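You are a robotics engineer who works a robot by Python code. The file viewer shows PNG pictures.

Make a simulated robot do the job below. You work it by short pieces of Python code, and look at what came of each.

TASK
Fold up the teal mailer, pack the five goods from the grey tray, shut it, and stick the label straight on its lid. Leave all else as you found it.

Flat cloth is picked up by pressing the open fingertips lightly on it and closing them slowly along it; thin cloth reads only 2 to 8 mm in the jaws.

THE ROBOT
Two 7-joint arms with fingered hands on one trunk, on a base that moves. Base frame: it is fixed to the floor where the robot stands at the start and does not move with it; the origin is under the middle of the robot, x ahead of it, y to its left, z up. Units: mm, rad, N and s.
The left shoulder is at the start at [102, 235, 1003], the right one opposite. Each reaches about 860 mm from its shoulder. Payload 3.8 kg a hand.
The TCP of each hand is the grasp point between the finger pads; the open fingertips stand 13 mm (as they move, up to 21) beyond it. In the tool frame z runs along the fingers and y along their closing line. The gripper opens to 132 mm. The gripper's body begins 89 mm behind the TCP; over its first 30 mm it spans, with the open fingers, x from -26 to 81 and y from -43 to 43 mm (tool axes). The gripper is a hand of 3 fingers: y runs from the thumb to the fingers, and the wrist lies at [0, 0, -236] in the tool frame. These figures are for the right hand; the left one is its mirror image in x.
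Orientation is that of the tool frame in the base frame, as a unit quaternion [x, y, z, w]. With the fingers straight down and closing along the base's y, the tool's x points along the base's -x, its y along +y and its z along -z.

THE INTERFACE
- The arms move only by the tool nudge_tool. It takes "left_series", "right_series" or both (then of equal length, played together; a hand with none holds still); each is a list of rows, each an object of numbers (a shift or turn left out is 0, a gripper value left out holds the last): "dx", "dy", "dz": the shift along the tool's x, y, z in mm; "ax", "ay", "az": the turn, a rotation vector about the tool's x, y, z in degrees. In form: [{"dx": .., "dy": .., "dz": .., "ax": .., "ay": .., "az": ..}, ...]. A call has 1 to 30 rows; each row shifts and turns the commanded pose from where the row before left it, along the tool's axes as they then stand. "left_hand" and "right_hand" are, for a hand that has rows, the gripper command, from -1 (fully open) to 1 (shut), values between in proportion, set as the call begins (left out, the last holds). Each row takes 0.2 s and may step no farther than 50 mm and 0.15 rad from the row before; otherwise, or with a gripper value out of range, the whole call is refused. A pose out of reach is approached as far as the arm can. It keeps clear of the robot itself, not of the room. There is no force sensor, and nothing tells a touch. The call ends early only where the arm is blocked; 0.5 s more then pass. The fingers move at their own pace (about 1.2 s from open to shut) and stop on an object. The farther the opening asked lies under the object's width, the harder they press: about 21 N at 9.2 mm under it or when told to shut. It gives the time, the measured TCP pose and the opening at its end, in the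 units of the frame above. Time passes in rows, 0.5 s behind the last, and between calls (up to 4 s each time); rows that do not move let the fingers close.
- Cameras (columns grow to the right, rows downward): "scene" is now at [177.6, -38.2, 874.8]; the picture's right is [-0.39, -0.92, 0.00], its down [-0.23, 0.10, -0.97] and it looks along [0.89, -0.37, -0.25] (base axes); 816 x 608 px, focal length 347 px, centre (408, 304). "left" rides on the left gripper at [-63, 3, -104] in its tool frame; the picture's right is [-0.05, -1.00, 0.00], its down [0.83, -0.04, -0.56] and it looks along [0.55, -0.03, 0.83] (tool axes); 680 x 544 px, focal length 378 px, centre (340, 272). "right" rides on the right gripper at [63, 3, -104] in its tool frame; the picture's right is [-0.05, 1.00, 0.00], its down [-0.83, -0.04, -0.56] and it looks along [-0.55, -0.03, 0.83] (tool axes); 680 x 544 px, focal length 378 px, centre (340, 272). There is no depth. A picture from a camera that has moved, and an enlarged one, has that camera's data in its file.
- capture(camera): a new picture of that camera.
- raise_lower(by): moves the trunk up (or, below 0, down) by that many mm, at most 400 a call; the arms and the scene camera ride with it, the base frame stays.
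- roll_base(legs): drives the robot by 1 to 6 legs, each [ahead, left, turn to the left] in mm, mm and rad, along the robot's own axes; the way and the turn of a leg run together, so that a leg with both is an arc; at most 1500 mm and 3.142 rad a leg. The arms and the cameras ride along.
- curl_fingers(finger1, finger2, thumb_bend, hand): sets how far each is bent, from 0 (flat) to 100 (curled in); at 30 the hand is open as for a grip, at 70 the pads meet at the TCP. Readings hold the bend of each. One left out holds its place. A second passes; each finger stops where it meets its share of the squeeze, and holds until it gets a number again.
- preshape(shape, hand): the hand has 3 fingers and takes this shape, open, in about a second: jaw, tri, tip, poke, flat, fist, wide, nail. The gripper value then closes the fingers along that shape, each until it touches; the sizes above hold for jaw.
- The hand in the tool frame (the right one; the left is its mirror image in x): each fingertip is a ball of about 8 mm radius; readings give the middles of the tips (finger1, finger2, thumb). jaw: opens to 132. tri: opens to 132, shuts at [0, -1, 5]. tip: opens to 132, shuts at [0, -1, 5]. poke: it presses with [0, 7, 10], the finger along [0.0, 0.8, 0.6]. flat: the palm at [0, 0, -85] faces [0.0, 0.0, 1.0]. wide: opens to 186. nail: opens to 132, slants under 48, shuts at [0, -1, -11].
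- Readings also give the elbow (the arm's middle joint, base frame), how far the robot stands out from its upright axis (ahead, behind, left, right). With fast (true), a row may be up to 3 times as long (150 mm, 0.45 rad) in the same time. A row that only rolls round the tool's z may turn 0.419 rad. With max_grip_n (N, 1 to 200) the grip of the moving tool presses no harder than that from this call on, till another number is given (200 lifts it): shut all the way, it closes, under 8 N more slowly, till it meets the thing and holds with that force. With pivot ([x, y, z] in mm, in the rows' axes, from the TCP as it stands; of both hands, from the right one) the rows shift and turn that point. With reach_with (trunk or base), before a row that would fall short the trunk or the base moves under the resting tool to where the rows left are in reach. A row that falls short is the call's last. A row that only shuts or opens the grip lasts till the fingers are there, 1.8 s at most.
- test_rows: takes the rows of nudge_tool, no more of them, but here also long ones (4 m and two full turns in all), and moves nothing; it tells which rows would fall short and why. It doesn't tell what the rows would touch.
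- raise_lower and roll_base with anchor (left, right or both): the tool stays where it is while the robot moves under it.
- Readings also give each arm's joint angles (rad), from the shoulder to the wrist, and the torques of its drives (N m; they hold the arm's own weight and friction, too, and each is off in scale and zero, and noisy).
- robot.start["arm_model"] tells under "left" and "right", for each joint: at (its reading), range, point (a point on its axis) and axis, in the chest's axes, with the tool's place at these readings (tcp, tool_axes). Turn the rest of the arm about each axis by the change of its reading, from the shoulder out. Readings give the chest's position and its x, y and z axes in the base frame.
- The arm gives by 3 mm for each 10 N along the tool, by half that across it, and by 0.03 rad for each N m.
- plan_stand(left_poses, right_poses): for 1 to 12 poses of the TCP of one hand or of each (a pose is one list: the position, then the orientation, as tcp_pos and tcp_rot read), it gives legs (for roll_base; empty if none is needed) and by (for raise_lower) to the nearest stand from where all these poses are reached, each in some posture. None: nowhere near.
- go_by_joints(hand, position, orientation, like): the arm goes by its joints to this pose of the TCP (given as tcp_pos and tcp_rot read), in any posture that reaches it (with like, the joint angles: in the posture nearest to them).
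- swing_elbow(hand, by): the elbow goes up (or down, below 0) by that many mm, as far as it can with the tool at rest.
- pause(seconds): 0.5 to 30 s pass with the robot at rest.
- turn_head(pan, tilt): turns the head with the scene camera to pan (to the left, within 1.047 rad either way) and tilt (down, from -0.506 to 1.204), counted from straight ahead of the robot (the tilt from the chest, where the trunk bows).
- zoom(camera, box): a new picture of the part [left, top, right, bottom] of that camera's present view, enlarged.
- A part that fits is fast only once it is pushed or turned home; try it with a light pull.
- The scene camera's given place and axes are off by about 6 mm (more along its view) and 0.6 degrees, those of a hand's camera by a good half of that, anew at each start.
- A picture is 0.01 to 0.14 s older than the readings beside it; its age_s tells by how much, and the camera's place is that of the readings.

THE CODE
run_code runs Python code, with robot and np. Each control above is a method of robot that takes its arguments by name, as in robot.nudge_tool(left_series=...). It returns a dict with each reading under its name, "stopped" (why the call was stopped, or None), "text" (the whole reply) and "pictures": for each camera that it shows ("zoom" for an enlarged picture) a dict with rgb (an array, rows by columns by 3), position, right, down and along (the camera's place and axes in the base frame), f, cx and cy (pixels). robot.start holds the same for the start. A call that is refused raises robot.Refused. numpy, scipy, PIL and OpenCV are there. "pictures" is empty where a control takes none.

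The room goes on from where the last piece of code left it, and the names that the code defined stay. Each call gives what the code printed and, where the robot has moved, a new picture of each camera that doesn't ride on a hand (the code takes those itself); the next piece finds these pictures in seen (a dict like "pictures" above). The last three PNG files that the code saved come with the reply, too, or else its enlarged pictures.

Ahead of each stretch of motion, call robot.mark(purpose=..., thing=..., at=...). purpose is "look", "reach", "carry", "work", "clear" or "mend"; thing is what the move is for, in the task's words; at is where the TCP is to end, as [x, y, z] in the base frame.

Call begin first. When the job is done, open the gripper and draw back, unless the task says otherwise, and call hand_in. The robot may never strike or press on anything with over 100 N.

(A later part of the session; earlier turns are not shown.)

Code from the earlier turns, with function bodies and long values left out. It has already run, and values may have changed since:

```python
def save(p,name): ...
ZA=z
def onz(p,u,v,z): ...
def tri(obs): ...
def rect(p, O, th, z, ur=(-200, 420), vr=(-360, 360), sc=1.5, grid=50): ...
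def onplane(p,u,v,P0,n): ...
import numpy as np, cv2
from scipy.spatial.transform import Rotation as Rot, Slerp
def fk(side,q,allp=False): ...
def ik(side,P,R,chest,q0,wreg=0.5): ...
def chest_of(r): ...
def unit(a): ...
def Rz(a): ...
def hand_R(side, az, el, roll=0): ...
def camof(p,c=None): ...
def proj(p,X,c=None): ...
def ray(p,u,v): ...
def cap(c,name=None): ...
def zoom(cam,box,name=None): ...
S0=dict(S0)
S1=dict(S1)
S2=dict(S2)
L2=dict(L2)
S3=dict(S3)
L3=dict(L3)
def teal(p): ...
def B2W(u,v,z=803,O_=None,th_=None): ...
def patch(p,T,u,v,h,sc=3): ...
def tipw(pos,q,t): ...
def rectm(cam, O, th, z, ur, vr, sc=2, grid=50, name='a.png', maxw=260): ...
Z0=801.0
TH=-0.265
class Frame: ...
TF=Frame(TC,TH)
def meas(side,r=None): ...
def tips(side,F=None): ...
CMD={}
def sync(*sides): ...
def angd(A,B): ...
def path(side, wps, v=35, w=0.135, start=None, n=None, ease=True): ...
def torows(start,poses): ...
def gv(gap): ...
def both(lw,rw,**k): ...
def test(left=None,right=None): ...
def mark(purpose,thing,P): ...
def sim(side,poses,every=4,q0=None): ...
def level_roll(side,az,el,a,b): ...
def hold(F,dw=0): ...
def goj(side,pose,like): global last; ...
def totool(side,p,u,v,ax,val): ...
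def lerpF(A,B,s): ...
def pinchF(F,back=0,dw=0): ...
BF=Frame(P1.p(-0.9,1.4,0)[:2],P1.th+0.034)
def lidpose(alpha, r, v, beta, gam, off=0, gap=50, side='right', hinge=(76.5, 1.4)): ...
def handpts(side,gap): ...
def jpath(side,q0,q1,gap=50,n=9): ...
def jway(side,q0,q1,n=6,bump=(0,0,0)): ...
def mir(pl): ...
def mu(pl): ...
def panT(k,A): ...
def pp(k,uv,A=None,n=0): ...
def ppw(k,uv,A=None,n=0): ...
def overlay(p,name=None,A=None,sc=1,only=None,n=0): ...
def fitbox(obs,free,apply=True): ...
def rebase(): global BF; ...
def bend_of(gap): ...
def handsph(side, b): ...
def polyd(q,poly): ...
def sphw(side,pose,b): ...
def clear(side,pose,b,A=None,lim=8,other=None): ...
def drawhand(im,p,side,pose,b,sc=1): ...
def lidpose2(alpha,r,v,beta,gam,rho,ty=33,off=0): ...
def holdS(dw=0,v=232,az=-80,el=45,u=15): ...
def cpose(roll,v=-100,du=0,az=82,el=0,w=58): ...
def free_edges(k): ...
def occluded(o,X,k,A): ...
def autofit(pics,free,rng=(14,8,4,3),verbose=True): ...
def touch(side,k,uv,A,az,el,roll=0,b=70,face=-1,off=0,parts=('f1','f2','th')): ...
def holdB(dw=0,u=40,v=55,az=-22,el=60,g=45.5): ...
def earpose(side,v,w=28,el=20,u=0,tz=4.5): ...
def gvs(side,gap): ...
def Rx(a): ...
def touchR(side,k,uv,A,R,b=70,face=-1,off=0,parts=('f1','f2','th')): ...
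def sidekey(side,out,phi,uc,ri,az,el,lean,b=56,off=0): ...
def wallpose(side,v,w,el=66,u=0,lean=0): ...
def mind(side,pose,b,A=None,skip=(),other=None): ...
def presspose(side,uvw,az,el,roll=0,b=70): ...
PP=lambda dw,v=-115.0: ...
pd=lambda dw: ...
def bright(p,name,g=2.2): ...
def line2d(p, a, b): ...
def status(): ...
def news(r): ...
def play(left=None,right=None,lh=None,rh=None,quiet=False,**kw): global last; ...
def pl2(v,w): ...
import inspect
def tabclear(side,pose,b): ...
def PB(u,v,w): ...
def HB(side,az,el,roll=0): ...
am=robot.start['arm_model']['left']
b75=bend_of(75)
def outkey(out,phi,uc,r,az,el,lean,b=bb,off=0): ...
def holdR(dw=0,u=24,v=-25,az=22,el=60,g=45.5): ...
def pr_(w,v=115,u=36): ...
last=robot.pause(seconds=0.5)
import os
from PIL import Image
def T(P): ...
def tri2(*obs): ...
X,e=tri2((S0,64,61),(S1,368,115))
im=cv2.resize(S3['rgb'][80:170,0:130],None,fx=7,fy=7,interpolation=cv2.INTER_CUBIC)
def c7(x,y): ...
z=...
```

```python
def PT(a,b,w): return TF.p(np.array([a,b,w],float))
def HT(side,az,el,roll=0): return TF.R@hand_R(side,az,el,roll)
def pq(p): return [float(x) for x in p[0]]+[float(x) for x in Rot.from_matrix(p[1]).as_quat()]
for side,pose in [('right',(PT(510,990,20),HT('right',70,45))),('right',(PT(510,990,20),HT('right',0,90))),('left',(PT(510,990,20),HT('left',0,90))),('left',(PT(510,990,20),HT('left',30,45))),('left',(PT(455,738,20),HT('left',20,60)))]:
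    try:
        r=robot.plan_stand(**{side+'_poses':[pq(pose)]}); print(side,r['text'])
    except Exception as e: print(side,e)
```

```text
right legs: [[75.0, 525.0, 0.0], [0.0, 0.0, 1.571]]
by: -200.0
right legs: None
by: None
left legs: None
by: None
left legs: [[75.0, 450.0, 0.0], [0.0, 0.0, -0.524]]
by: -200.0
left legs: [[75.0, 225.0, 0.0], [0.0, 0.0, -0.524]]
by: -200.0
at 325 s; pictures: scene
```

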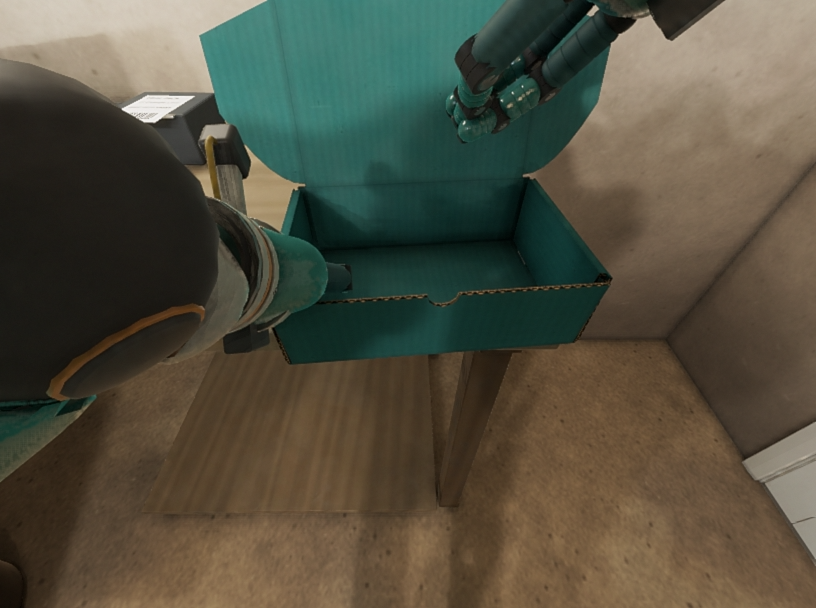

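```python
import time
CBR=np.array([213,638,0.]);CBL=np.array([115,1054,0.]);CTR=np.array([356,671,266.])
e1=(CBL-CBR);L1=np.linalg.norm(e1);e1/=L1;e2=CTR-CBR;e2-=e1*(e2@e1);L2_=np.linalg.norm(e2);e2/=L2_;nC=np.cross(e1,e2)
print(L1,L2_,nC)
def dcard(X):
    Y=X-CBR; s=Y@e1;t=Y@e2;n=Y@nC
    return np.sqrt(np.maximum(0,np.maximum(-s,s-L1))**2+np.maximum(0,np.maximum(-t,t-L2_))**2+n**2)
ss=np.linspace(0,1,13)
def best_srs(S,P,azs,els,LU=324,LF=299):
    best=(-999,)
    for az in azs:
      for el in els:
        a,e=np.radians([az,el]); d=np.array([np.cos(e)*np.cos(a),np.cos(e)*np.sin(a),-np.sin(e)]); W=P-236*d
        D=np.linalg.norm(W-S)
        if D>610 or D<250: continue
        ax=(W-S)/D; x=(D*D+LU*LU-LF*LF)/(2*D); r=np.sqrt(LU*LU-x*x)
        n1=np.cross(ax,[0,0,1.]);n1/=np.linalg.norm(n1);n2=np.cross(n1,ax)
        ph=np.radians(np.arange(-90,91,10)); E=S+ax*x+r*(np.cos(ph)[:,None]*n1+np.sin(ph)[:,None]*n2)
        F=(W-E)/LF; ok=np.degrees(np.arccos(F@d))<108
        X1=S+ss[:,None,None]*(E-S); X2=E+ss[:,None,None]*(W-E); X3=W+ss[:8,None]*(P-W)
        c=np.minimum((dcard(X1)-55).min(0),(dcard(X2)-47).min(0)); c=np.minimum(c,(dcard(X3)-50).min()); c=np.minimum(c,E[:,2]-55-85); c[~ok]=-999
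        i=c.argmax()
        if c[i]>best[0]: best=(round(c[i]),az,el,int(np.degrees(ph[i])))
    return best
for P in [(510,990,20),(505,880,20),(455,860,15),(520,755,15)]:
  print(P)
  for w in (380,290,200):
    for a in (-90,-40,10,60):
        r=[(best_srs(np.array([a,b,w],float),np.array(P,float),(50,65,80),(35,45,55,65,75)),b) for b in range(400,851,50)]
        print('  ',w,a,[(b,x[0]) for x,b in r if x[0]>-999], max(r))
```

```text
427.387412074806 303.7985388301524 [ 0.9  0.2 -0.5]
(510, 990, 20)
   380 -90 [(550, -38), (600, -37), (650, -20), (700, 4), (750, 15), (800, 28), (850, 37)] ((37, 50, 75, 90), 850)
   380 -40 [(500, -37), (550, -19), (600, 5), (650, 23), (700, 41), (750, 53), (800, 62), (850, 69)] ((69, 80, 75, 90), 850)
   380 10 [(450, -35), (500, -5), (550, 21), (600, 41), (650, 60), (700, 75), (750, 84), (800, 91), (850, 97)] ((97, 80, 75, 90), 850)
   380 60 [(400, -16), (450, 12), (500, 31), (550, 56), (600, 76), (650, 91), (700, 101), (750, 107), (800, 113), (850, 117)] ((117, 80, 75, 90), 850)
   290 -90 [(500, -37), (550, -37), (600, -36), (650, -23), (700, -7), (750, 3), (800, 15), (850, 23)] ((23, 50, 75, 90), 850)
   290 -40 [(450, -37), (500, -35), (550, -25), (600, -5), (650, 11), (700, 26), (750, 37), (800, 46), (850, 51)] ((51, 65, 75, 90), 850)
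   290 10 [(400, -26), (450, 0), (500, 13), (550, 16), (600, 26), (650, 43), (700, 56), (750, 65), (800, 73), (850, 78)] ((78, 80, 75, 90), 850)
   290 60 [(400, 29), (450, 44), (500, 50), (550, 48), (600, 58), (650, 72), (700, 82), (750, 88), (800, 94), (850, 98)] ((98, 80, 75, 90), 850)
   200 -90 [(500, -37), (550, -36), (600, -35), (650, -35), (700, -29), (750, -19), (800, -12), (850, -4)] ((-4, 50, 75, 90), 850)
   200 -40 [(450, -27), (500, -14), (550, -6), (600, -6), (650, -12), (700, -2), (750, 10), (800, 19), (850, 24)] ((24, 50, 75, 90), 850)
   200 10 [(400, -2), (450, 20), (500, 29), (550, 31), (600, 27), (650, 19), (700, 26), (750, 35), (800, 42), (850, 47)] ((47, 80, 75, 90), 850)
   200 60 [(400, 42), (450, 51), (500, 54), (550, 53), (600, 48), (650, 41), (700, 51), (750, 58), (800, 63), (850, 68)] ((68, 80, 75, 90), 850)
(505, 880, 20)
   380 -90 [(450, -39), (500, -10), (550, -10), (600, -7), (650, 8), (700, 18), (750, 24), (800, 28), (850, 29)] ((29, 50, 75, 90), 850)
   380 -40 [(400, 8), (450, 26), (500, 31), (550, 29), (600, 30), (650, 39), (700, 48), (750, 54), (800, 57), (850, 58)] ((58, 80, 75, 90), 850)
   380 10 [(400, 55), (450, 58), (500, 57), (550, 52), (600, 59), (650, 66), (700, 72), (750, 76), (800, 79), (850, 80)] ((80, 80, 75, 90), 850)
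   380 60 [(400, 76), (450, 77), (500, 74), (550, 72), (600, 80), (650, 85), (700, 89), (750, 93), (800, 95), (850, 96)] ((96, 80, 75, 90), 850)
   290 -90 [(400, -29), (450, 6), (500, 13), (550, 14), (600, 9), (650, 0), (700, 7), (750, 12), (800, 15), (850, 17)] ((17, 50, 75, 90), 850)
   290 -40 [(400, 44), (450, 49), (500, 49), (550, 46), (600, 39), (650, 28), (700, 32), (750, 37), (800, 40), (850, 41)] ((49, 80, 35, -10), 500)
   290 10 [(400, 71), (450, 71), (500, 69), (550, 65), (600, 58), (650, 50), (700, 56), (750, 60), (800, 62), (850, 64)] ((71, 80, 35, 0), 450)
   290 60 [(400, 84), (450, 84), (500, 82), (550, 78), (600, 73), (650, 69), (700, 73), (750, 77), (800, 79), (850, 80)] ((84, 80, 35, 10), 450)
   200 -90 [(400, 12), (450, 16), (500, 28), (550, 27), (600, 21), (650, 12), (700, -1), (750, -10), (800, -7), (850, -6)] ((28, 80, 35, 0), 500)
   200 -40 [(400, 54), (450, 57), (500, 55), (550, 51), (600, 44), (650, 36), (700, 24), (750, 12), (800, 15), (850, 16)] ((57, 80, 35, 10), 450)
   200 10 [(400, 72), (450, 71), (500, 68), (550, 69), (600, 62), (650, 51), (700, 39), (750, 33), (800, 36), (850, 37)] ((72, 80, 35, 20), 400)
   200 60 [(400, 86), (450, 85), (500, 82), (550, 76), (600, 75), (650, 66), (700, 53), (750, 50), (800, 53), (850, 55)] ((86, 80, 35, 20), 400)
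(455, 860, 15)
   380 -90 [(400, -9), (450, 15), (500, 17), (550, 14), (600, 9), (650, 7), (700, 12), (750, 15), (800, 17), (850, 17)] ((17, 80, 75, 90), 850)
   380 -40 [(400, 35), (450, 35), (500, 34), (550, 30), (600, 26), (650, 26), (700, 30), (750, 33), (800, 34), (850, 35)] ((35, 80, 75, 90), 850)
   380 10 [(400, 49), (450, 48), (500, 46), (550, 42), (600, 37), (650, 40), (700, 43), (750, 45), (800, 46), (850, 46)] ((49, 80, 35, -10), 400)
   380 60 [(400, 57), (450, 56), (500, 54), (550, 51), (600, 48), (650, 51), (700, 54), (750, 55), (800, 56), (850, 56)] ((57, 80, 35, -10), 400)
   290 -90 [(400, 29), (450, 31), (500, 30), (550, 26), (600, 20), (650, 12), (700, 3), (750, 4), (800, 6), (850, 7)] ((31, 80, 35, -10), 450)
   290 -40 [(400, 46), (450, 45), (500, 43), (550, 39), (600, 34), (650, 27), (700, 17), (750, 20), (800, 22), (850, 22)] ((46, 80, 35, -10), 400)
   290 10 [(400, 54), (450, 54), (500, 52), (550, 49), (600, 43), (650, 36), (700, 31), (750, 34), (800, 35), (850, 36)] ((54, 80, 35, 0), 450)
   290 60 [(400, 61), (450, 61), (500, 59), (550, 56), (600, 51), (650, 45), (700, 41), (750, 43), (800, 44), (850, 45)] ((61, 80, 35, 0), 450)
   200 -90 [(400, 35), (450, 35), (500, 34), (550, 33), (600, 27), (650, 19), (700, 9), (750, -2), (800, -12), (850, -12)] ((35, 80, 35, 10), 450)
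   200 -40 [(400, 49), (450, 48), (500, 45), (550, 41), (600, 36), (650, 32), (700, 22), (750, 10), (800, 4), (850, 5)] ((49, 80, 35, 10), 400)
   200 10 [(400, 57), (450, 56), (500, 53), (550, 50), (600, 46), (650, 38), (700, 33), (750, 20), (800, 15), (850, 16)] ((57, 80, 35, 10), 400)
   200 60 [(400, 62), (450, 61), (500, 60), (550, 57), (600, 53), (650, 47), (700, 37), (750, 28), (800, 25), (850, 26)] ((62, 80, 35, 10), 400)
(520, 755, 15)
   380 -90 [(400, 92), (450, 92), (500, 89), (550, 84), (600, 77), (650, 67), (700, 54), (750, 35), (800, 16), (850, 1)] ((92, 65, 35, 0), 450)
   380 -40 [(400, 130), (450, 128), (500, 124), (550, 117), (600, 106), (650, 91), (700, 72), (750, 58), (800, 40), (850, 31)] ((130, 80, 35, 10), 400)
   380 10 [(400, 144), (450, 143), (500, 139), (550, 133), (600, 125), (650, 113), (700, 97), (750, 76), (800, 59), (850, 57)] ((144, 80, 35, 20), 400)
   380 60 [(400, 147), (450, 147), (500, 147), (550, 143), (600, 136), (650, 126), (700, 112), (750, 94), (800, 77), (850, 75)] ((147, 80, 35, 20), 450)
   290 -90 [(400, 99), (450, 112), (500, 108), (550, 103), (600, 92), (650, 77), (700, 65), (750, 50), (800, 30), (850, 9)] ((112, 80, 35, 29), 450)
   290 -40 [(400, 136), (450, 134), (500, 129), (550, 125), (600, 116), (650, 103), (700, 87), (750, 66), (800, 49), (850, 29)] ((136, 80, 35, 29), 400)
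   290 10 [(400, 146), (450, 144), (500, 140), (550, 137), (600, 130), (650, 119), (700, 105), (750, 87), (800, 63), (850, 43)] ((146, 80, 35, 29), 400)
   290 60 [(400, 147), (450, 147), (500, 147), (550, 145), (600, 139), (650, 130), (700, 118), (750, 101), (800, 79), (850, 61)] ((147, 80, 35, 29), 500)
   200 -90 [(400, 106), (450, 111), (500, 105), (550, 102), (600, 91), (650, 80), (700, 68), (750, 54), (800, 35), (850, 11)] ((111, 80, 35, 50), 450)
   200 -40 [(400, 132), (450, 133), (500, 127), (550, 120), (600, 115), (650, 103), (700, 86), (750, 70), (800, 52), (850, 32)] ((133, 80, 35, 40), 450)
   200 10 [(400, 144), (450, 142), (500, 137), (550, 132), (600, 128), (650, 117), (700, 103), (750, 89), (800, 66), (850, 44)] ((144, 80, 35, 40), 400)
   200 60 [(400, 147), (450, 147), (500, 144), (550, 143), (600, 137), (650, 127), (700, 114), (750, 102), (800, 80), (850, 55)] ((147, 80, 35, 40), 450)
at 325 s; pictures: none, as the robot has not moved
```

```python
print(chest_of(last))
def chest_at(a0,b0,hd,drop=181):
    f=drop/181.; pit=np.radians(7.4+25.1*f); x=-13.3+(52.5+13.3)*f
    Rb=TF.R@Rz(np.radians(hd)); O=PT(a0,b0,-801)
    Ry=np.array([[np.cos(pit),0,np.sin(pit)],[0,1,0],[-np.sin(pit),0,np.cos(pit)]])
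    return O+Rb@np.array([x,0,1182.2-drop]),Rb@Ry
LIM=np.array(am['range'])
def armclear(pts,P):
    X=TF.inv(pts); Pt=TF.inv(P); S,E,W=X[1],X[3],X[6]; J6=X[5]
    X1=S+ss[:,None]*(E-S); X2=E+ss[:,None]*(J6-E); X3=J6+ss[:8,None]*(Pt-J6)
    return round(float(min((dcard(X1)-55).min(),(dcard(X2)-47).min(),(dcard(X3)-50).min())))
rng=np.random.default_rng(0)
def sols(side,pose,ch,n=14,seeds=()):
    out=[]
    for i in range(n+len(seeds)):
        q0=np.array(seeds[i],float) if i<len(seeds) else np.array([rng.uniform(0,2.2),rng.uniform(0,1.8),rng.uniform(-1.8,1.2),rng.uniform(.6,2.2),rng.uniform(-1.5,1.5),rng.uniform(-1.6,-.3),rng.uniform(-2,2.5)])
        q,e,pts=ik(side,pose[0],pose[1],ch,q0)
        if e<1: out.append((q,pts))
    return out
t0=time.time()
for a0,b0,hd,drop in [(-200,600,35,181),(-225,570,55,181),(-215,560,75,90)]:
    ch=chest_at(a0,b0,hd,drop); print('stand',a0,b0,hd,drop,'S',T(ch[0]+ch[1]@np.array([0,-235,0])))
    for nm,pose in [('far',(PT(510,990,20),HT('right',75,42))),('blue',(PT(505,880,20),HT('right',80,48))),('tan',(PT(455,860,15),HT('right',85,48))),('sponge',(PT(455,738,15),HT('right',85,55))),('box',(PT(150,230,25),HT('right',-30,70))),('box90',(PT(150,230,25),HT('right',60,85)))]:
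        s=sols('right',pose,ch)
        s=sorted([(armclear(p,pose[0]),np.round(q,1).tolist(),T(p[3]).tolist()) for q,p in s],reverse=True)
        print('  ',nm,len(s),s[:2])
print(time.time()-t0)
```

```text
(array([ -59.1, -142.1, 1182.2]), array([[ 1. ,  0.3,  0.1],
       [-0.3,  1. , -0. ],
       [-0.1,  0. ,  1. ]]))
stand -200 600 35 181 S [-22. 438. 200.]
   far 14 [(16, [1.7, 0.7, -0.7, 1.0, 1.3, -1.0, 1.4], [314.0, 567.0, 126.0]), (16, [1.7, 0.7, -0.7, 1.0, 1.2, -1.0, 1.3], [313.0, 569.0, 122.0])]
   blue 14 [(63, [1.6, 1.0, -0.6, 1.3, 1.4, -1.2, 1.3], [330.0, 476.0, 119.0]), (63, [1.6, 1.0, -0.7, 1.3, 1.4, -1.1, 1.3], [333.0, 470.0, 134.0])]
   tan 14 [(53, [1.4, 1.0, -0.4, 1.5, 1.3, -1.2, 1.3], [321.0, 448.0, 89.0]), (53, [1.4, 1.0, -0.5, 1.5, 1.4, -1.2, 1.3], [324.0, 443.0, 99.0])]
   sponge 14 [(74, [2.1, 1.6, -1.7, 1.7, -1.1, 0.8, -2.0], [308.0, 344.0, 274.0]), (74, [1.8, 1.6, -1.2, 1.7, 1.9, -0.9, 1.2], [311.0, 336.0, 235.0])]
   box 0 []
   box90 5 [(304, [-0.7, 0.6, 1.6, 2.4, 1.8, -1.9, 0.9], [-127.0, 139.0, 145.0]), (302, [-0.6, 0.6, 1.6, 2.4, 1.7, -2.0, 0.9], [-114.0, 141.0, 120.0])]
stand -225 570 55 181 S [ -2. 478. 200.]
   far 14 [(33, [1.4, 1.2, -0.6, 1.3, 1.4, -0.9, 1.5], [341.0, 551.0, 137.0]), (31, [1.5, 1.3, -0.7, 1.3, -1.7, 0.8, -1.6], [344.0, 548.0, 153.0])]
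   blue 14 [(67, [1.1, 1.3, -0.2, 1.4, 1.5, -1.1, 1.3], [338.0, 470.0, 123.0]), (66, [1.1, 1.1, 0.1, 1.4, 1.2, -1.4, 1.3], [323.0, 503.0, 67.0])]
   tan 14 [(54, [0.9, 1.0, 0.3, 1.7, 1.2, -1.5, 1.3], [306.0, 488.0, 32.0]), (52, [0.9, 1.4, -0.1, 1.6, 1.5, -1.1, 1.4], [333.0, 430.0, 134.0])]
   sponge 14 [(74, [2.2, 2.1, -1.9, 1.8, 2.0, -0.8, 1.1], [293.0, 353.0, 277.0]), (74, [1.4, 2.1, -1.2, 1.8, 2.2, -0.7, 1.0], [290.0, 364.0, 303.0])]
   box 2 [(187, [2.6, 1.6, 1.2, 2.5, -1.5, -1.4, -0.6], [312.0, 439.0, 333.0]), (186, [2.6, 1.6, 1.2, 2.5, -1.5, -1.4, -0.6], [312.0, 439.0, 332.0])]
   box90 13 [(271, [-1.1, 0.2, 1.4, 2.3, 1.8, -1.5, 0.6], [-159.0, 205.0, 247.0]), (271, [-1.1, 0.2, 1.4, 2.3, 1.8, -1.5, 0.6], [-159.0, 205.0, 247.0])]
stand -215 560 75 90 S [ 17. 518. 291.]
   far 14 [(20, [0.5, 1.2, 0.1, 1.3, 1.2, -0.9, 1.4], [329.0, 554.0, 157.0]), (16, [0.5, 1.4, -0.2, 1.3, 1.4, -0.6, 1.5], [348.0, 547.0, 218.0])]
   blue 14 [(54, [0.0, 1.3, 0.3, 1.5, 1.5, -0.8, 1.3], [336.0, 461.0, 209.0]), (49, [-0.1, 1.5, 0.2, 1.5, 1.8, -0.6, 1.2], [345.0, 464.0, 261.0])]
   tan 14 [(44, [0.1, 1.0, 0.6, 1.7, 1.3, -1.1, 1.2], [299.0, 447.0, 126.0]), (44, [0.1, 1.0, 0.6, 1.7, 1.3, -1.2, 1.2], [298.0, 448.0, 124.0])]
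   sponge 14 [(74, [1.8, 2.3, -2.2, 1.8, -0.7, 0.4, -2.5], [301.0, 408.0, 386.0]), (74, [0.1, 0.7, 1.0, 1.8, 1.1, -1.7, 1.0], [239.0, 449.0, 53.0])]
   box 8 [(225, [-1.1, 1.7, -1.3, 2.5, -1.2, -1.4, -0.7], [315.0, 404.0, 377.0]), (225, [-1.1, 1.7, -1.3, 2.5, -1.2, -1.4, -0.7], [315.0, 404.0, 377.0])]
   box90 13 [(281, [-1.0, -0.3, 1.5, 2.2, 1.4, -1.8, 0.4], [-145.0, 269.0, 189.0]), (279, [-0.9, -0.3, 1.6, 2.2, 1.4, -1.9, 0.4], [-137.0, 275.0, 165.0])]
60.214338064193726
at 325 s; pictures: none, as the robot has not moved
```

```python
def Rtilt(side,yaw,ta,tb,F=None):
    # hand straight down with camera toward direction yaw (deg, frame F); fingers tilted toward +a by ta and +b by tb (deg)
    F=F or TF
    R=hand_R(side,yaw,90); v=np.radians([tb,-ta,0.])
    return F.R@Rot.from_rotvec(v).as_matrix()@R
print((TF.R.T@Rtilt('left',90,10,20))[:,2])
ch=chest_at(-225,600,-70,0); S=T(ch[0]+ch[1]@np.array([0,235,0])); print(S)
seed=[[1.2,1.9,-1.8,1.0,0,-0.9,0],[0.3,1.9,-1.2,1.0,0,-0.9,1.5],[2.0,1.6,-2.2,1.2,0.3,-0.9,-1.5]]
t0=time.time()
for nm,P in [('far',(510,990,20)),('blue',(505,880,20)),('tan',(455,860,15)),('sponge',(455,738,15))]:
  for yaw in (90,-90):
    for ta,tb in ((0,0),(0,20),(10,15)):
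        pose=(PT(*P),Rtilt('left',yaw,ta,tb))
        s=sols('left',pose,ch,n=0,seeds=seed)
        s=sorted([(armclear(p,pose[0]),np.round(q,1).tolist(),T(p[3]).tolist()) for q,p in s],reverse=True)
        print(nm,yaw,ta,tb,s[:1])
print(time.time()-t0)
```

```text
[ 0.2  0.3 -0.9]
[ -9. 693. 381.]
far 90 0 0 [(41, [-0.2, 1.6, -1.8, 0.7, 0.6, 1.1, -0.8], [299.0, 815.0, 375.0])]
far 90 0 20 [(63, [-0.2, 1.8, -1.4, 1.0, -0.2, 0.7, -0.2], [305.0, 791.0, 425.0])]
far 90 10 15 [(61, [-0.3, 1.9, -1.4, 1.2, 0.3, 0.4, -0.6], [302.0, 788.0, 448.0])]
far -90 0 0 [(45, [-0.4, 1.6, -1.4, 0.7, 0.4, 1.0, 2.5], [292.0, 829.0, 382.0])]
far -90 0 20 [(63, [-0.4, 1.8, -1.2, 1.0, 2.8, -0.7, -0.2], [302.0, 798.0, 426.0])]
far -90 10 15 [(61, [-0.1, 1.9, -1.7, 1.2, 0.3, 0.4, 2.5], [303.0, 785.0, 447.0])]
blue 90 0 0 [(74, [0.9, 1.9, -2.5, 1.1, -2.8, -0.8, 2.6], [310.0, 762.0, 449.0])]
blue 90 0 20 [(66, [1.2, 1.9, -2.5, 1.3, 2.4, -0.7, -2.8], [306.0, 762.0, 462.0])]
blue 90 10 15 [(54, [0.0, 2.0, -1.5, 1.5, -0.6, 0.3, 0.3], [298.0, 765.0, 487.0])]
blue -90 0 0 [(75, [-0.0, 1.9, -1.6, 1.1, 0.2, 0.8, 2.6], [305.0, 776.0, 453.0])]
blue -90 0 20 [(66, [1.2, 1.9, -2.5, 1.3, -0.8, 0.7, -2.8], [306.0, 762.0, 462.0])]
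blue -90 10 15 [(53, [0.6, 2.0, -2.0, 1.5, 2.3, -0.4, 0.4], [293.0, 777.0, 486.0])]
tan 90 0 0 [(56, [0.9, 2.0, -2.3, 1.4, -0.0, 0.6, -0.4], [287.0, 789.0, 488.0])]
tan 90 0 20 [(41, [-0.0, 2.0, -1.3, 1.6, -0.9, 0.5, 0.5], [298.0, 760.0, 491.0])]
tan 90 10 15 [(20, [-0.2, 2.1, -1.3, 1.7, -0.9, 0.2, 0.7], [292.0, 751.0, 509.0])]
tan -90 0 0 [(56, [-0.1, 2.0, -1.5, 1.5, 0.3, 0.6, 2.6], [297.0, 767.0, 487.0])]
tan -90 0 20 [(41, [0.4, 2.0, -1.7, 1.6, 2.1, -0.6, 0.6], [295.0, 770.0, 490.0])]
tan -90 10 15 [(20, [0.6, 2.1, -1.9, 1.7, 1.8, -0.3, 0.9], [282.0, 782.0, 508.0])]
sponge 90 0 0 [(41, [0.2, 2.1, -1.4, 1.6, -0.5, 0.5, 0.2], [293.0, 761.0, 502.0])]
sponge 90 0 20 [(23, [0.2, 2.0, -1.1, 1.6, -1.3, 0.8, 1.0], [304.0, 755.0, 476.0])]
sponge 90 10 15 [(-2, [1.2, 2.1, -2.1, 1.8, 1.5, -0.7, -1.9], [288.0, 786.0, 488.0])]
sponge -90 0 0 [(40, [0.9, 2.1, -2.0, 1.6, 2.4, -0.5, 0.4], [288.0, 783.0, 495.0])]
sponge -90 0 20 [(22, [1.5, 2.0, -2.4, 1.6, -1.4, 0.9, -2.1], [302.0, 765.0, 470.0])]
sponge -90 10 15 [(-2, [0.4, 2.0, -1.4, 1.8, 1.6, -0.6, 1.3], [293.0, 763.0, 499.0])]
12.770159006118774
at 325 s; pictures: none, as the robot has not moved
```

```python
rebase()
B0=Frame(BF.O.copy(),BF.th) if hasattr(BF,'th') else None
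print(vars(BF).keys() if hasattr(BF,'__dict__') else '', T(BF.O), np.degrees(BF.th-TH))
relP=BF.inv(CMD['left'][0]); relR=BF.R.T@CMD['left'][1]
def boxat(a,b,deg): return Frame(PT(a,b,0),TH+np.radians(deg))
a0_,b0_,_=TF.inv(BF.O); d0=np.degrees(BF.th-TH)
N=14; sm=lambda s: s*s*(3-2*s)
FR=[boxat(a0_+(160-a0_)*sm(s),b0_+(230-b0_)*sm(s),d0+(-35-d0)*sm(s)) for s in np.linspace(0,1,N+1)[1:]]
PL=[(F.p(relP+[0,0,0.5]),F.R@relR) for F in FR]
sim('left',PL,every=4)
BT=FR[-1]
def pressR2(F,w,v=-115,u=0,el=62,g=45.5):
    fa=np.array([-12,g,4.3]); fb=np.array([0,-g,4.3])
    best=None
    for az in np.arange(70,110,0.5):
        ro=level_roll('right',az,el,fa,fb); R=hand_R('right',az,el,ro); d=R@(fa-fb)
        if best is None or abs(d[1])<best[0]: best=(abs(d[1]),az,ro)
    return F.pose('right',(u,v,w+8),best[1],el,best[2],tip=(fa+fb)/2)
hv=pressR2(BT,100); print(T(hv[0]))
PR=path('right',[(PT(60,100,165),HT('right',54,55,5)),hv],n=N)
sim('right',PR,every=4)
Bsave=BF
for F,a,b_ in zip(FR,PL,PR):
    BF=F; print(T(F.O),mind('right',b_,b75,other=(a,67)))
BF=Bsave
```

```text
dict_keys(['O', 'th', 'R']) [ 52. 124.   0.] 5.32850855507966
0 [0.37, 0.37, -0.74, 2.16, -0.22, -1.62, 2.53] err 0.0 elbow [-298.  367.   84.] wrist [-169.  120.  192.]
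4 [0.42, 0.54, -0.62, 2.08, 0.08, -1.37, 2.37] err 0.0 elbow [-273.  415.  112.] wrist [-111.  177.  192.]
8 [0.57, 0.73, -0.56, 1.79, 0.56, -0.99, 1.99] err 0.0 elbow [-229.  457.  165.] wrist [-12. 252. 192.]
12 [0.72, 0.77, -0.6, 1.5, 0.97, -0.82, 1.54] err 0.0 elbow [-193.  456.  198.] wrist [ 58. 293. 192.]
13 [0.72, 0.77, -0.6, 1.48, 1.0, -0.82, 1.51] err 0.0 elbow [-191.  455.  200.] wrist [ 61. 295. 192.]
[ 95. 139. 115.]
0 [0.68, 0.25, -0.22, 2.08, 0.77, -1.79, 1.66] err 0.0 elbow [-255. -259.  127.] wrist [ -83. -146.  344.]
4 [0.75, 0.27, -0.28, 2.08, 0.74, -1.85, 1.64] err 0.0 elbow [-238. -262.  140.] wrist [ -84. -127.  359.]
8 [0.79, 0.28, -0.34, 2.0, 0.74, -1.84, 1.55] err 0.0 elbow [-226. -260.  151.] wrist [ -66. -109.  354.]
12 [0.85, 0.26, -0.43, 1.82, 0.71, -1.75, 1.42] err 0.0 elbow [-213. -248.  160.] wrist [-33. -78. 328.]
13 [0.85, 0.25, -0.44, 1.79, 0.71, -1.73, 1.41] err 0.0 elbow [-211. -245.  161.] wrist [-28. -74. 323.]
[ 54. 126.   0.] (49.1, 'f1T-lid')
[ 58. 130.   0.] (53.8, 'f1T-lid')
[ 65. 137.   0.] (59.0, 'f1T-lid')
[ 74. 145.   0.] (64.2, 'f1T-lid')
[ 84. 155.   0.] (69.0, 'f1T-lid')
[ 95. 166.   0.] (69.2, 'f2T-spR')
[106. 177.   0.] (66.2, 'f2T-spR')
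[118. 188.   0.] (62.7, 'f2T-spR')
[129. 199.   0.] (58.6, 'f2T-spR')
[139. 209.   0.] (53.3, 'f2T-spR')
[147. 218.   0.] (46.5, 'f2T-spR')
[154. 224.   0.] (38.2, 'f2T-spR')
[158. 228.   0.] (28.4, 'f2T-spR')
[160. 230.   0.] (23.2, 'thT-spR')
at 325 s; pictures: none, as the robot has not moved
```

```python
mark('carry','teal mailer',PL[-1][0])
play(left=PL,right=PR,rh=gvs('right',75))
BF=Frame(BT.O.copy(),BT.th)
ps=cap('scene'); pl=cap('left','l.png'); pr=cap('right','r.png')
autofit([ps,pr],['back','front','lid','du','dv','dth'])
overlay(ps,'b.png',sc=1.3)
```

```text
left tcp [188.  190.9  23.8] meas-cmd [-2.5  1.6 -0.7] [-0.1  0.2 -0.2] gap 7.9 q [0.74, 0.81, -0.65, 1.48, 1.02, -0.79, 1.53] tq [12.6, 7.4, 5.0, 3.0, 0.0, 0.6, 0.2]
   tips [[201.3, 188.8, 29.2], [187.5, 200.1, 12.3], [181.7, 177.7, 20.9]]
right tcp [ 44.4  13.7 113.2] meas-cmd [ 0.3  3.1 -1.4] [ 0.1 -0.   0.1] gap 75.5 q [0.9, 0.34, -0.53, 1.79, 0.79, -1.66, 1.48] tq [12.9, 1.6, 4.3, 3.4, 0.0, 0.5, 0.0]
   tips [[88.9, -0.2, 116.3], [77.8, -18.6, 104.4], [7.9, 40.8, 107.2]]
back=81.3(0.9) front=83.5(0.5) lid=-5.3(1.3) du=3.3(0.6) dv=0.1(0.4) dth=1.6(0.1) n 99 med 0.37
at 328 s; pictures: scene, l.png, r.png, b.png
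```

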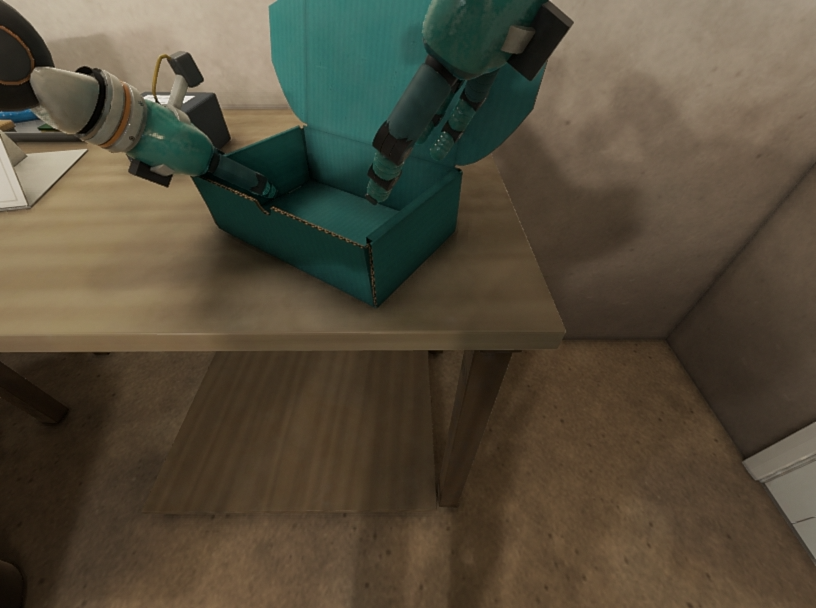

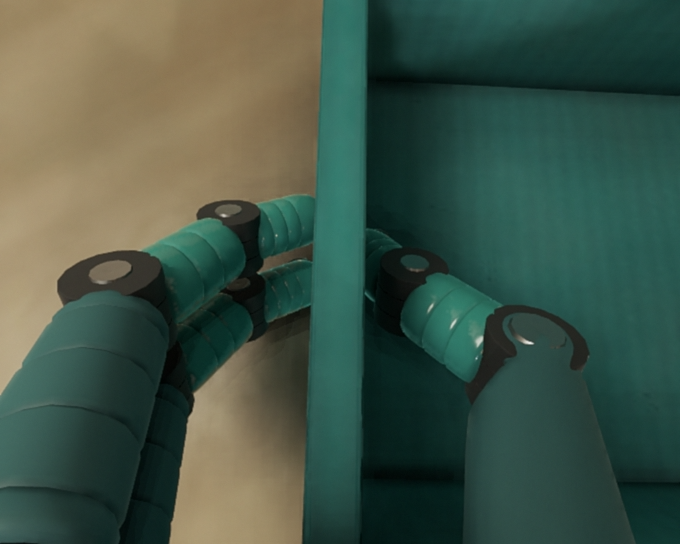

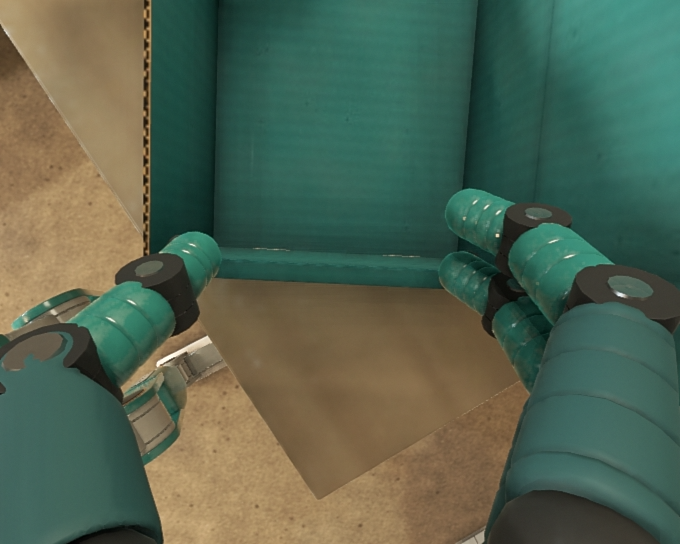

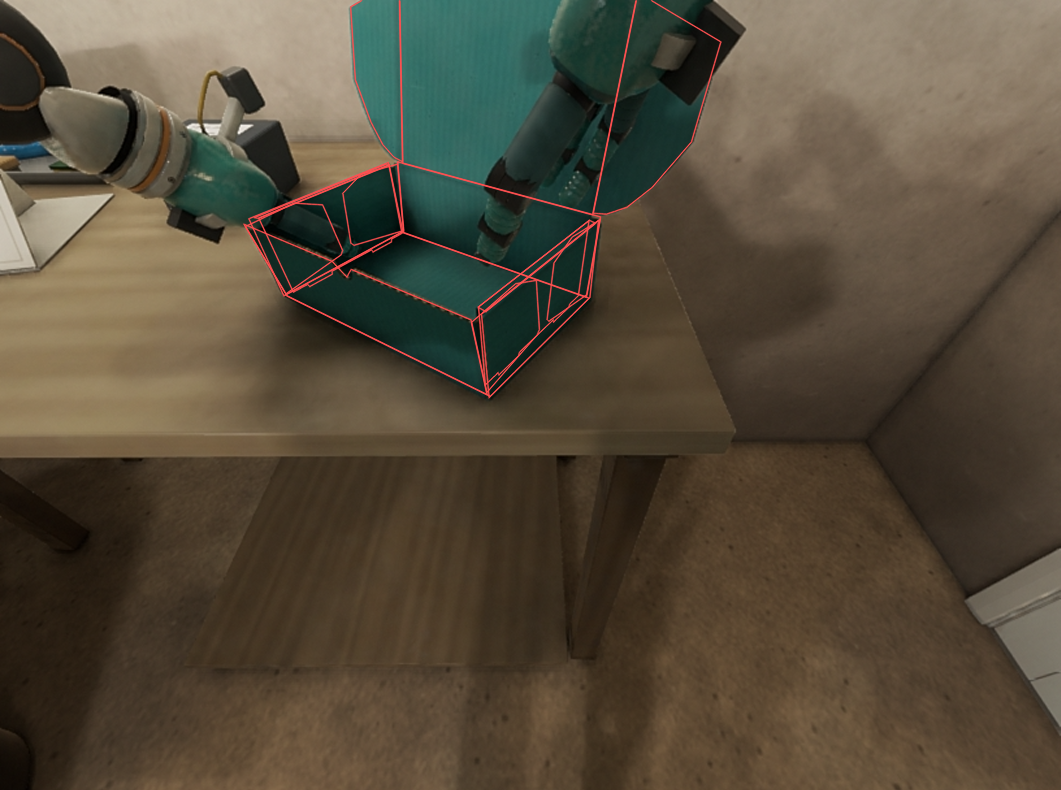

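```python
rebase(); status()
pc=pressR2(BF,79,-116.5); pd=pressR2(BF,58,-117.5)
mark('work','teal mailer: press the right wall top down',pc[0])
P=path('right',[pc],v=9); P+=path('right',[pd],v=4,start=pc); P+=[pd]*4
play(right=P)
pr=cap('right','r.png'); ps=cap('scene')
c=proj(ps,PB(-73,-117,74)); z1=zoom('scene',[int(c[0])-30,int(c[1])-25,int(c[0])+30,int(c[1])+20]); bright(z1,'a.png')
```

```text
left tcp [ -7.7 119.   23.8] meas-cmd [-2.9 -0.3 -0.7] [-0.2  0.1 -0.2] gap 7.9 q [0.74, 0.81, -0.65, 1.48, 1.02, -0.79, 1.53] tq [12.6, 7.4, 5.0, 3.0, 0.0, 0.6, 0.2]
   tips [[4.0, 125.6, 29.2], [-13.9, 125.9, 12.3], [-4.4, 104.7, 20.9]]
right tcp [  -9.  -109.1  113.2] meas-cmd [-1.7  2.6 -1.4] [0.1 0.  0.1] gap 75.5 q [0.9, 0.34, -0.53, 1.79, 0.79, -1.66, 1.48] tq [12.9, 1.6, 4.3, 3.4, 0.0, 0.5, 0.0]
   tips [[34.4, -92.1, 116.3], [37.3, -113.4, 104.4], [-54.5, -110.8, 107.2]]
left tcp [ -6.7 116.4  23. ] meas-cmd [-1.9 -2.9 -1.5] [-0.4 -0.1 -0.4] gap 8.0 q [0.74, 0.8, -0.65, 1.49, 1.02, -0.79, 1.53] tq [11.9, 11.1, 5.6, 0.8, -0.9, 0.4, 0.1]
   tips [[4.8, 122.1, 28.4], [-12.2, 122.4, 12.1], [-3.6, 101.8, 20.2]]
right tcp [  -1.5 -107.4   79.2] meas-cmd [-0.7  6.9  6.6] [ 0.9  0.7 -0.3] gap 74.0 q [0.84, 0.34, -0.55, 1.73, 0.78, -1.56, 1.4] tq [4.6, 5.4, -1.1, 0.1, -0.2, -3.2, -0.4]
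   tips [[41.6, -89.4, 82.1], [45.1, -110.8, 71.6], [-46.9, -110.0, 73.7]]
at 332 s; pictures: scene, r.png, a.png
```

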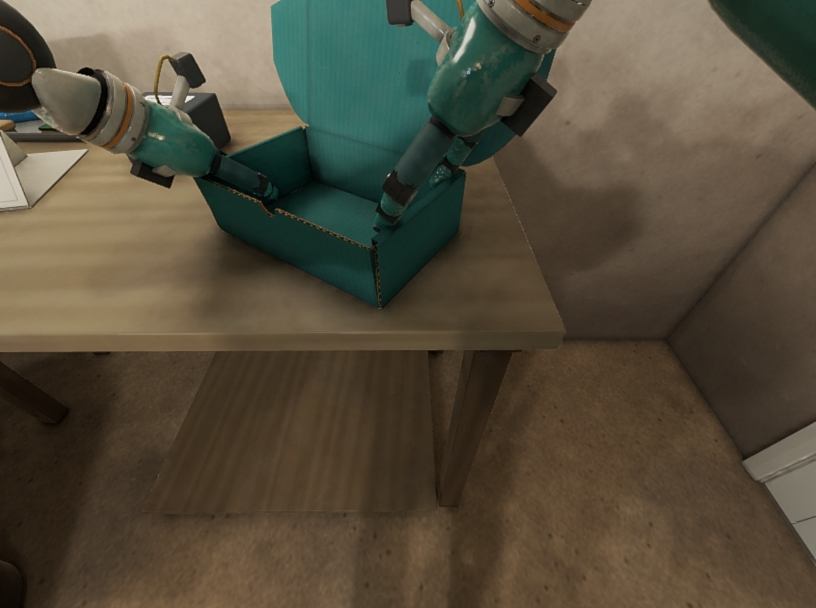

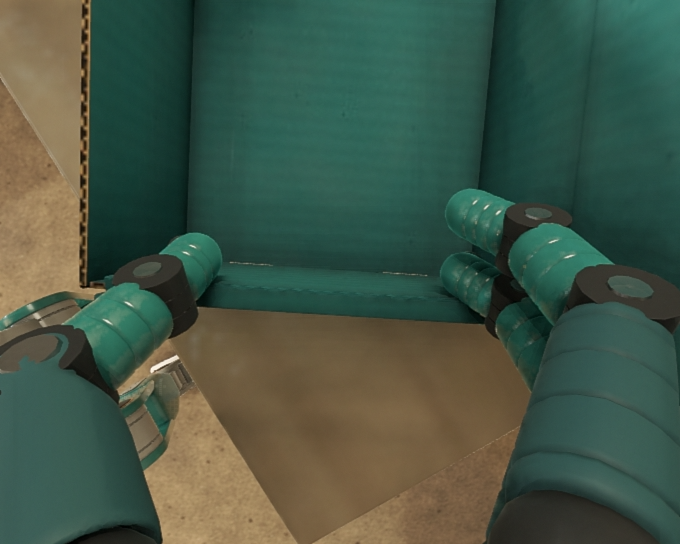

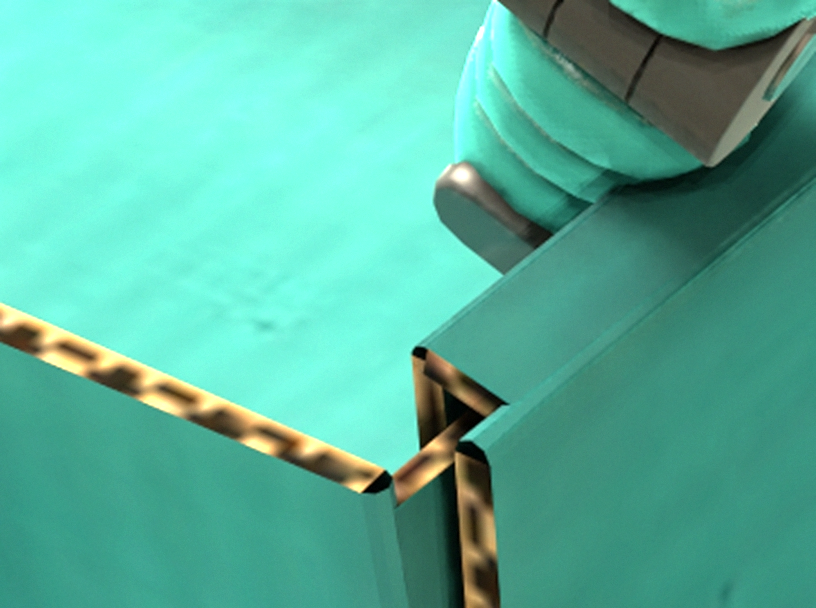

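```python
mark('mend','teal mailer: press the right wall top down',pc[0])
p1=pressR2(BF,83,-120)
play(right=path('right',[pressR2(BF,76,-115),p1],v=8))
pr=cap('right','r.png'); ps=cap('scene')
autofit([ps,pr],['back','front','du','dv','dth'],rng=(8,5,3))
rebase(); status()
overlay(pr,'b.png',sc=1.5)
```

```text
left tcp [ -7.3 120.   25.2] meas-cmd [-2.6  0.7  0.7] [-0.1 -0.1 -0.2] gap 8.7 q [0.74, 0.81, -0.65, 1.48, 1.02, -0.79, 1.53] tq [13.2, 7.6, 5.4, 3.3, 0.0, 0.7, 0.1]
   tips [[3.2, 127.7, 30.7], [-12.6, 126.8, 13.8], [-5.7, 106.5, 22.9]]
right tcp [  -0.6 -117.9   96.9] meas-cmd [ 0.2 -1.1 -0.7] [ 0.1  0.2 -0.1] gap 73.6 q [0.86, 0.36, -0.53, 1.78, 0.8, -1.62, 1.42] tq [12.9, 2.2, 4.3, 3.9, 0.1, 0.5, -0.0]
   tips [[42.4, -99.7, 100.0], [46.1, -121.2, 89.7], [-46.0, -120.7, 91.0]]
back=81.3(0.4) front=83.1(0.5) du=0.6(0.6) dv=-0.2(0.4) dth=0.2(0.1) n 92 med 0.16
left tcp [ -7.4 120.2  25.2] meas-cmd [-2.6  0.7  0.7] [-0.1 -0.1 -0.2] gap 8.7 q [0.74, 0.81, -0.65, 1.48, 1.02, -0.79, 1.53] tq [13.2, 7.6, 5.4, 3.3, 0.0, 0.7, 0.1]
   tips [[3.1, 127.8, 30.7], [-12.7, 127.0, 13.8], [-5.9, 106.7, 22.9]]
right tcp [  -1.7 -117.7   96.9] meas-cmd [ 0.2 -1.1 -0.7] [ 0.1  0.2 -0.1] gap 73.6 q [0.86, 0.36, -0.53, 1.78, 0.8, -1.62, 1.42] tq [12.9, 2.2, 4.3, 3.9, 0.1, 0.5, -0.0]
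   tips [[41.4, -99.7, 100.0], [45.0, -121.2, 89.7], [-47.1, -120.3, 91.0]]
at 333 s; pictures: scene, r.png, b.png
```

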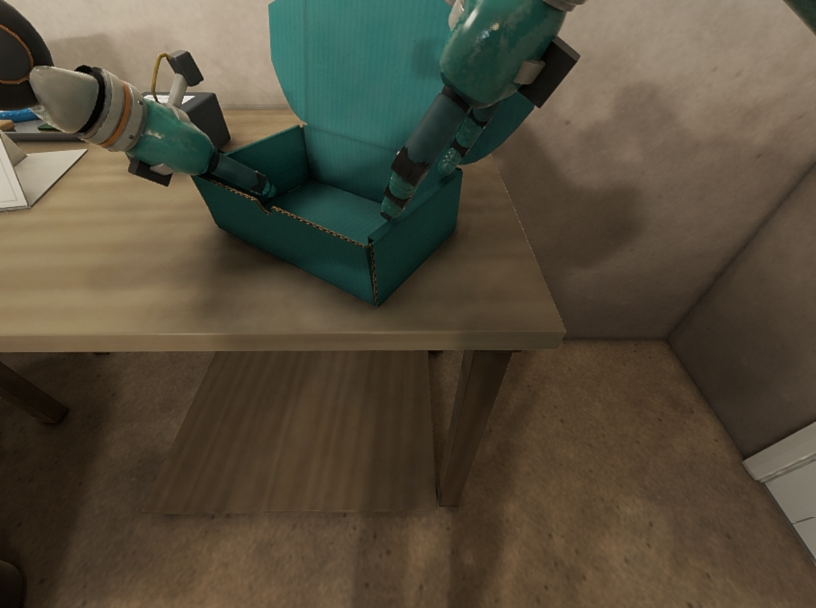

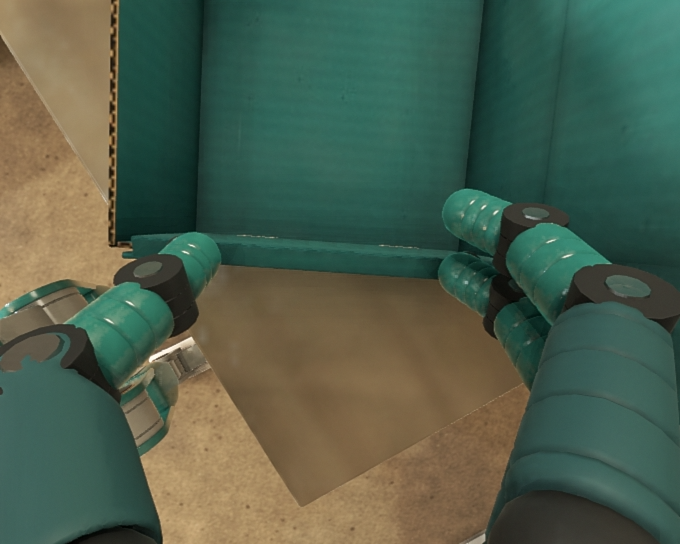

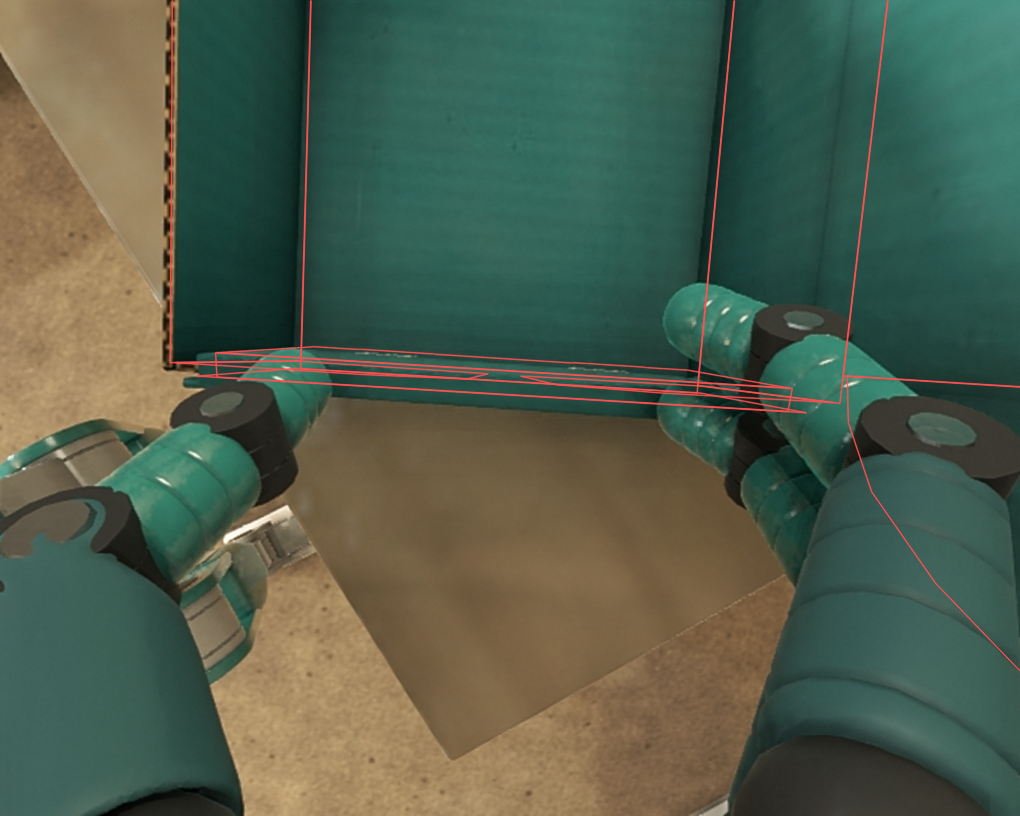

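```python
pc=pressR2(BF,77,-119.5); pd=pressR2(BF,60,-121.5)
P=path('right',[pc,pd],v=3.5)+[pd]*3
play(right=P)
pr=cap('right','r.png'); ps=cap('scene')
c=proj(ps,PB(-73,-117,74)); z1=zoom('scene',[int(c[0])-30,int(c[1])-25,int(c[0])+30,int(c[1])+20]); bright(z1,'a.png')
```

```text
left tcp [ -8.1 119.5  23.7] meas-cmd [-3.2  0.  -0.8] [-0. -0.  0.] gap 8.7 q [0.74, 0.8, -0.65, 1.48, 1.02, -0.78, 1.53] tq [12.0, 7.0, 3.6, 3.7, 0.5, -0.0, 0.1]
   tips [[3.5, 127.2, 29.6], [-13.6, 127.7, 12.2], [-6.4, 106.4, 21.4]]
right tcp [  -1.2 -115.3   92.3] meas-cmd [-0.4  2.9 17.7] [ 1.2 -0.3  0.2] gap 73.5 q [0.85, 0.36, -0.53, 1.77, 0.79, -1.59, 1.4] tq [-1.8, 3.1, -6.2, -5.2, -0.2, -2.4, 0.1]
   tips [[41.7, -97.0, 96.1], [46.0, -118.2, 85.4], [-46.6, -118.2, 85.9]]
at 335 s; pictures: scene, r.png, a.png
```

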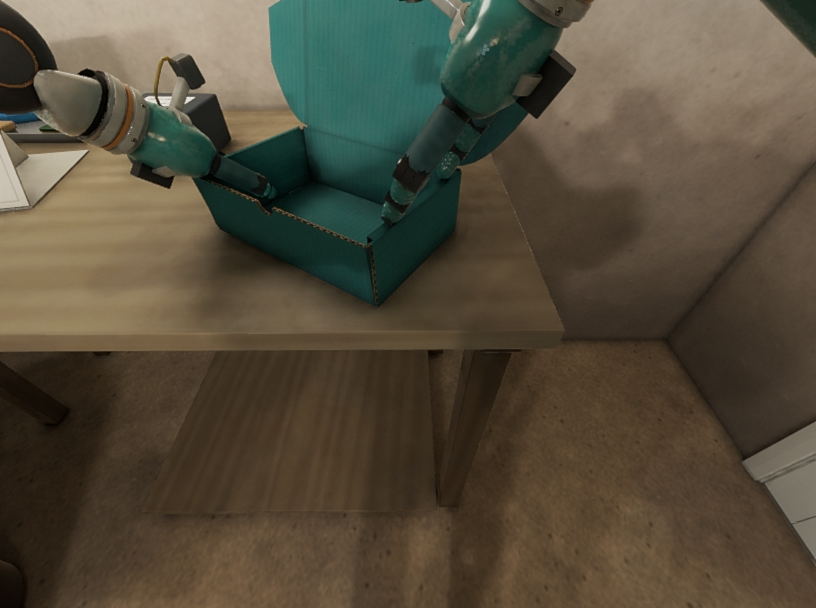

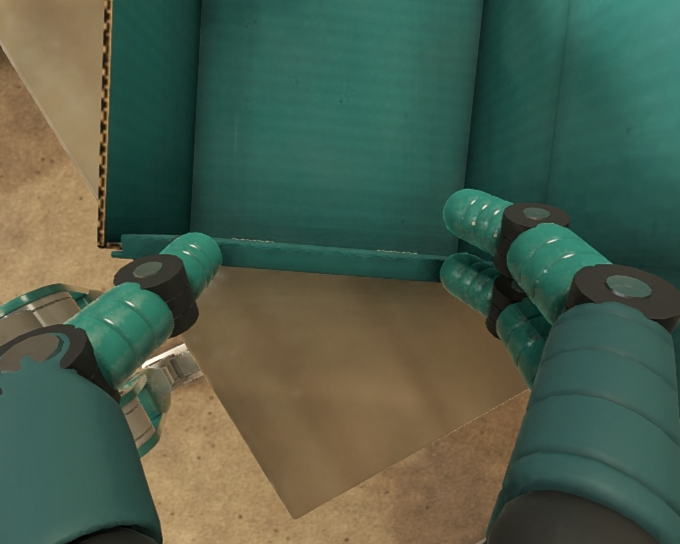

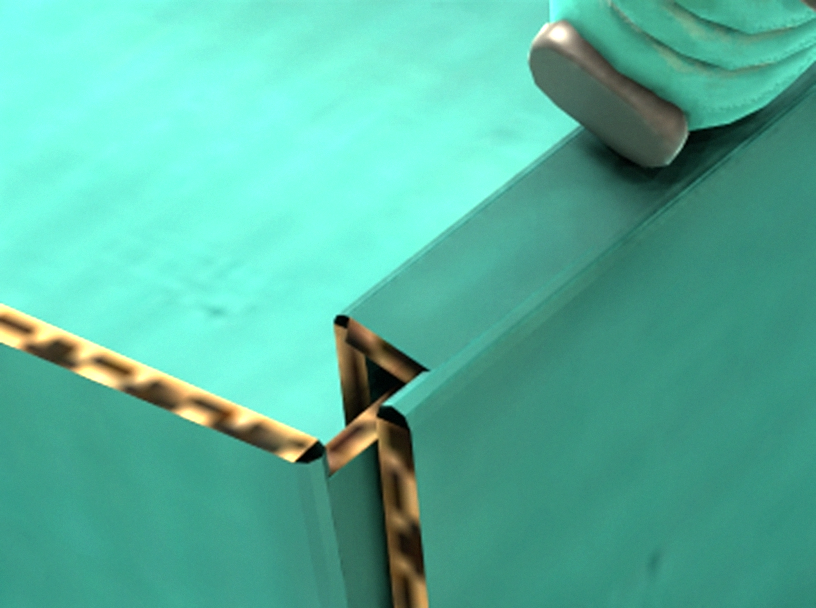

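```python
P=path('right',[pressR2(BF,79,-119.5)],v=7); P+=[pressR2(BF,79,-117)]; P+=path('right',[pressR2(BF,70,-117.5),pressR2(BF,57,-119.5)],v=4.5,start=P[-1]); P+=[P[-1]]*3
play(right=P)
pr=cap('right','r.png'); ps=cap('scene')
c=proj(ps,PB(-73,-117,74)); z1=zoom('scene',[int(c[0])-30,int(c[1])-25,int(c[0])+30,int(c[1])+20]); bright(z1,'a.png')
```

```text
left tcp [ -7.9 119.9  23.9] meas-cmd [-3.1  0.4 -0.6] [-0.1 -0.2 -0. ] gap 7.4 q [0.74, 0.8, -0.65, 1.48, 1.02, -0.78, 1.53] tq [11.4, 7.3, 3.5, 4.0, 0.6, 0.0, 0.2]
   tips [[4.1, 127.7, 29.0], [-13.4, 128.1, 12.4], [-6.3, 106.8, 21.7]]
right tcp [  -2.2 -112.2   90.7] meas-cmd [-1.4  4.1 19.1] [1.8 2.2 0.4] gap 76.0 q [0.85, 0.35, -0.51, 1.73, 0.83, -1.57, 1.38] tq [-3.7, 4.9, -8.4, -5.2, -1.2, -4.2, -0.5]
   tips [[40.8, -93.8, 92.8], [44.7, -114.8, 81.7], [-47.7, -115.2, 86.3]]
at 339 s; pictures: scene, r.png, a.png
```

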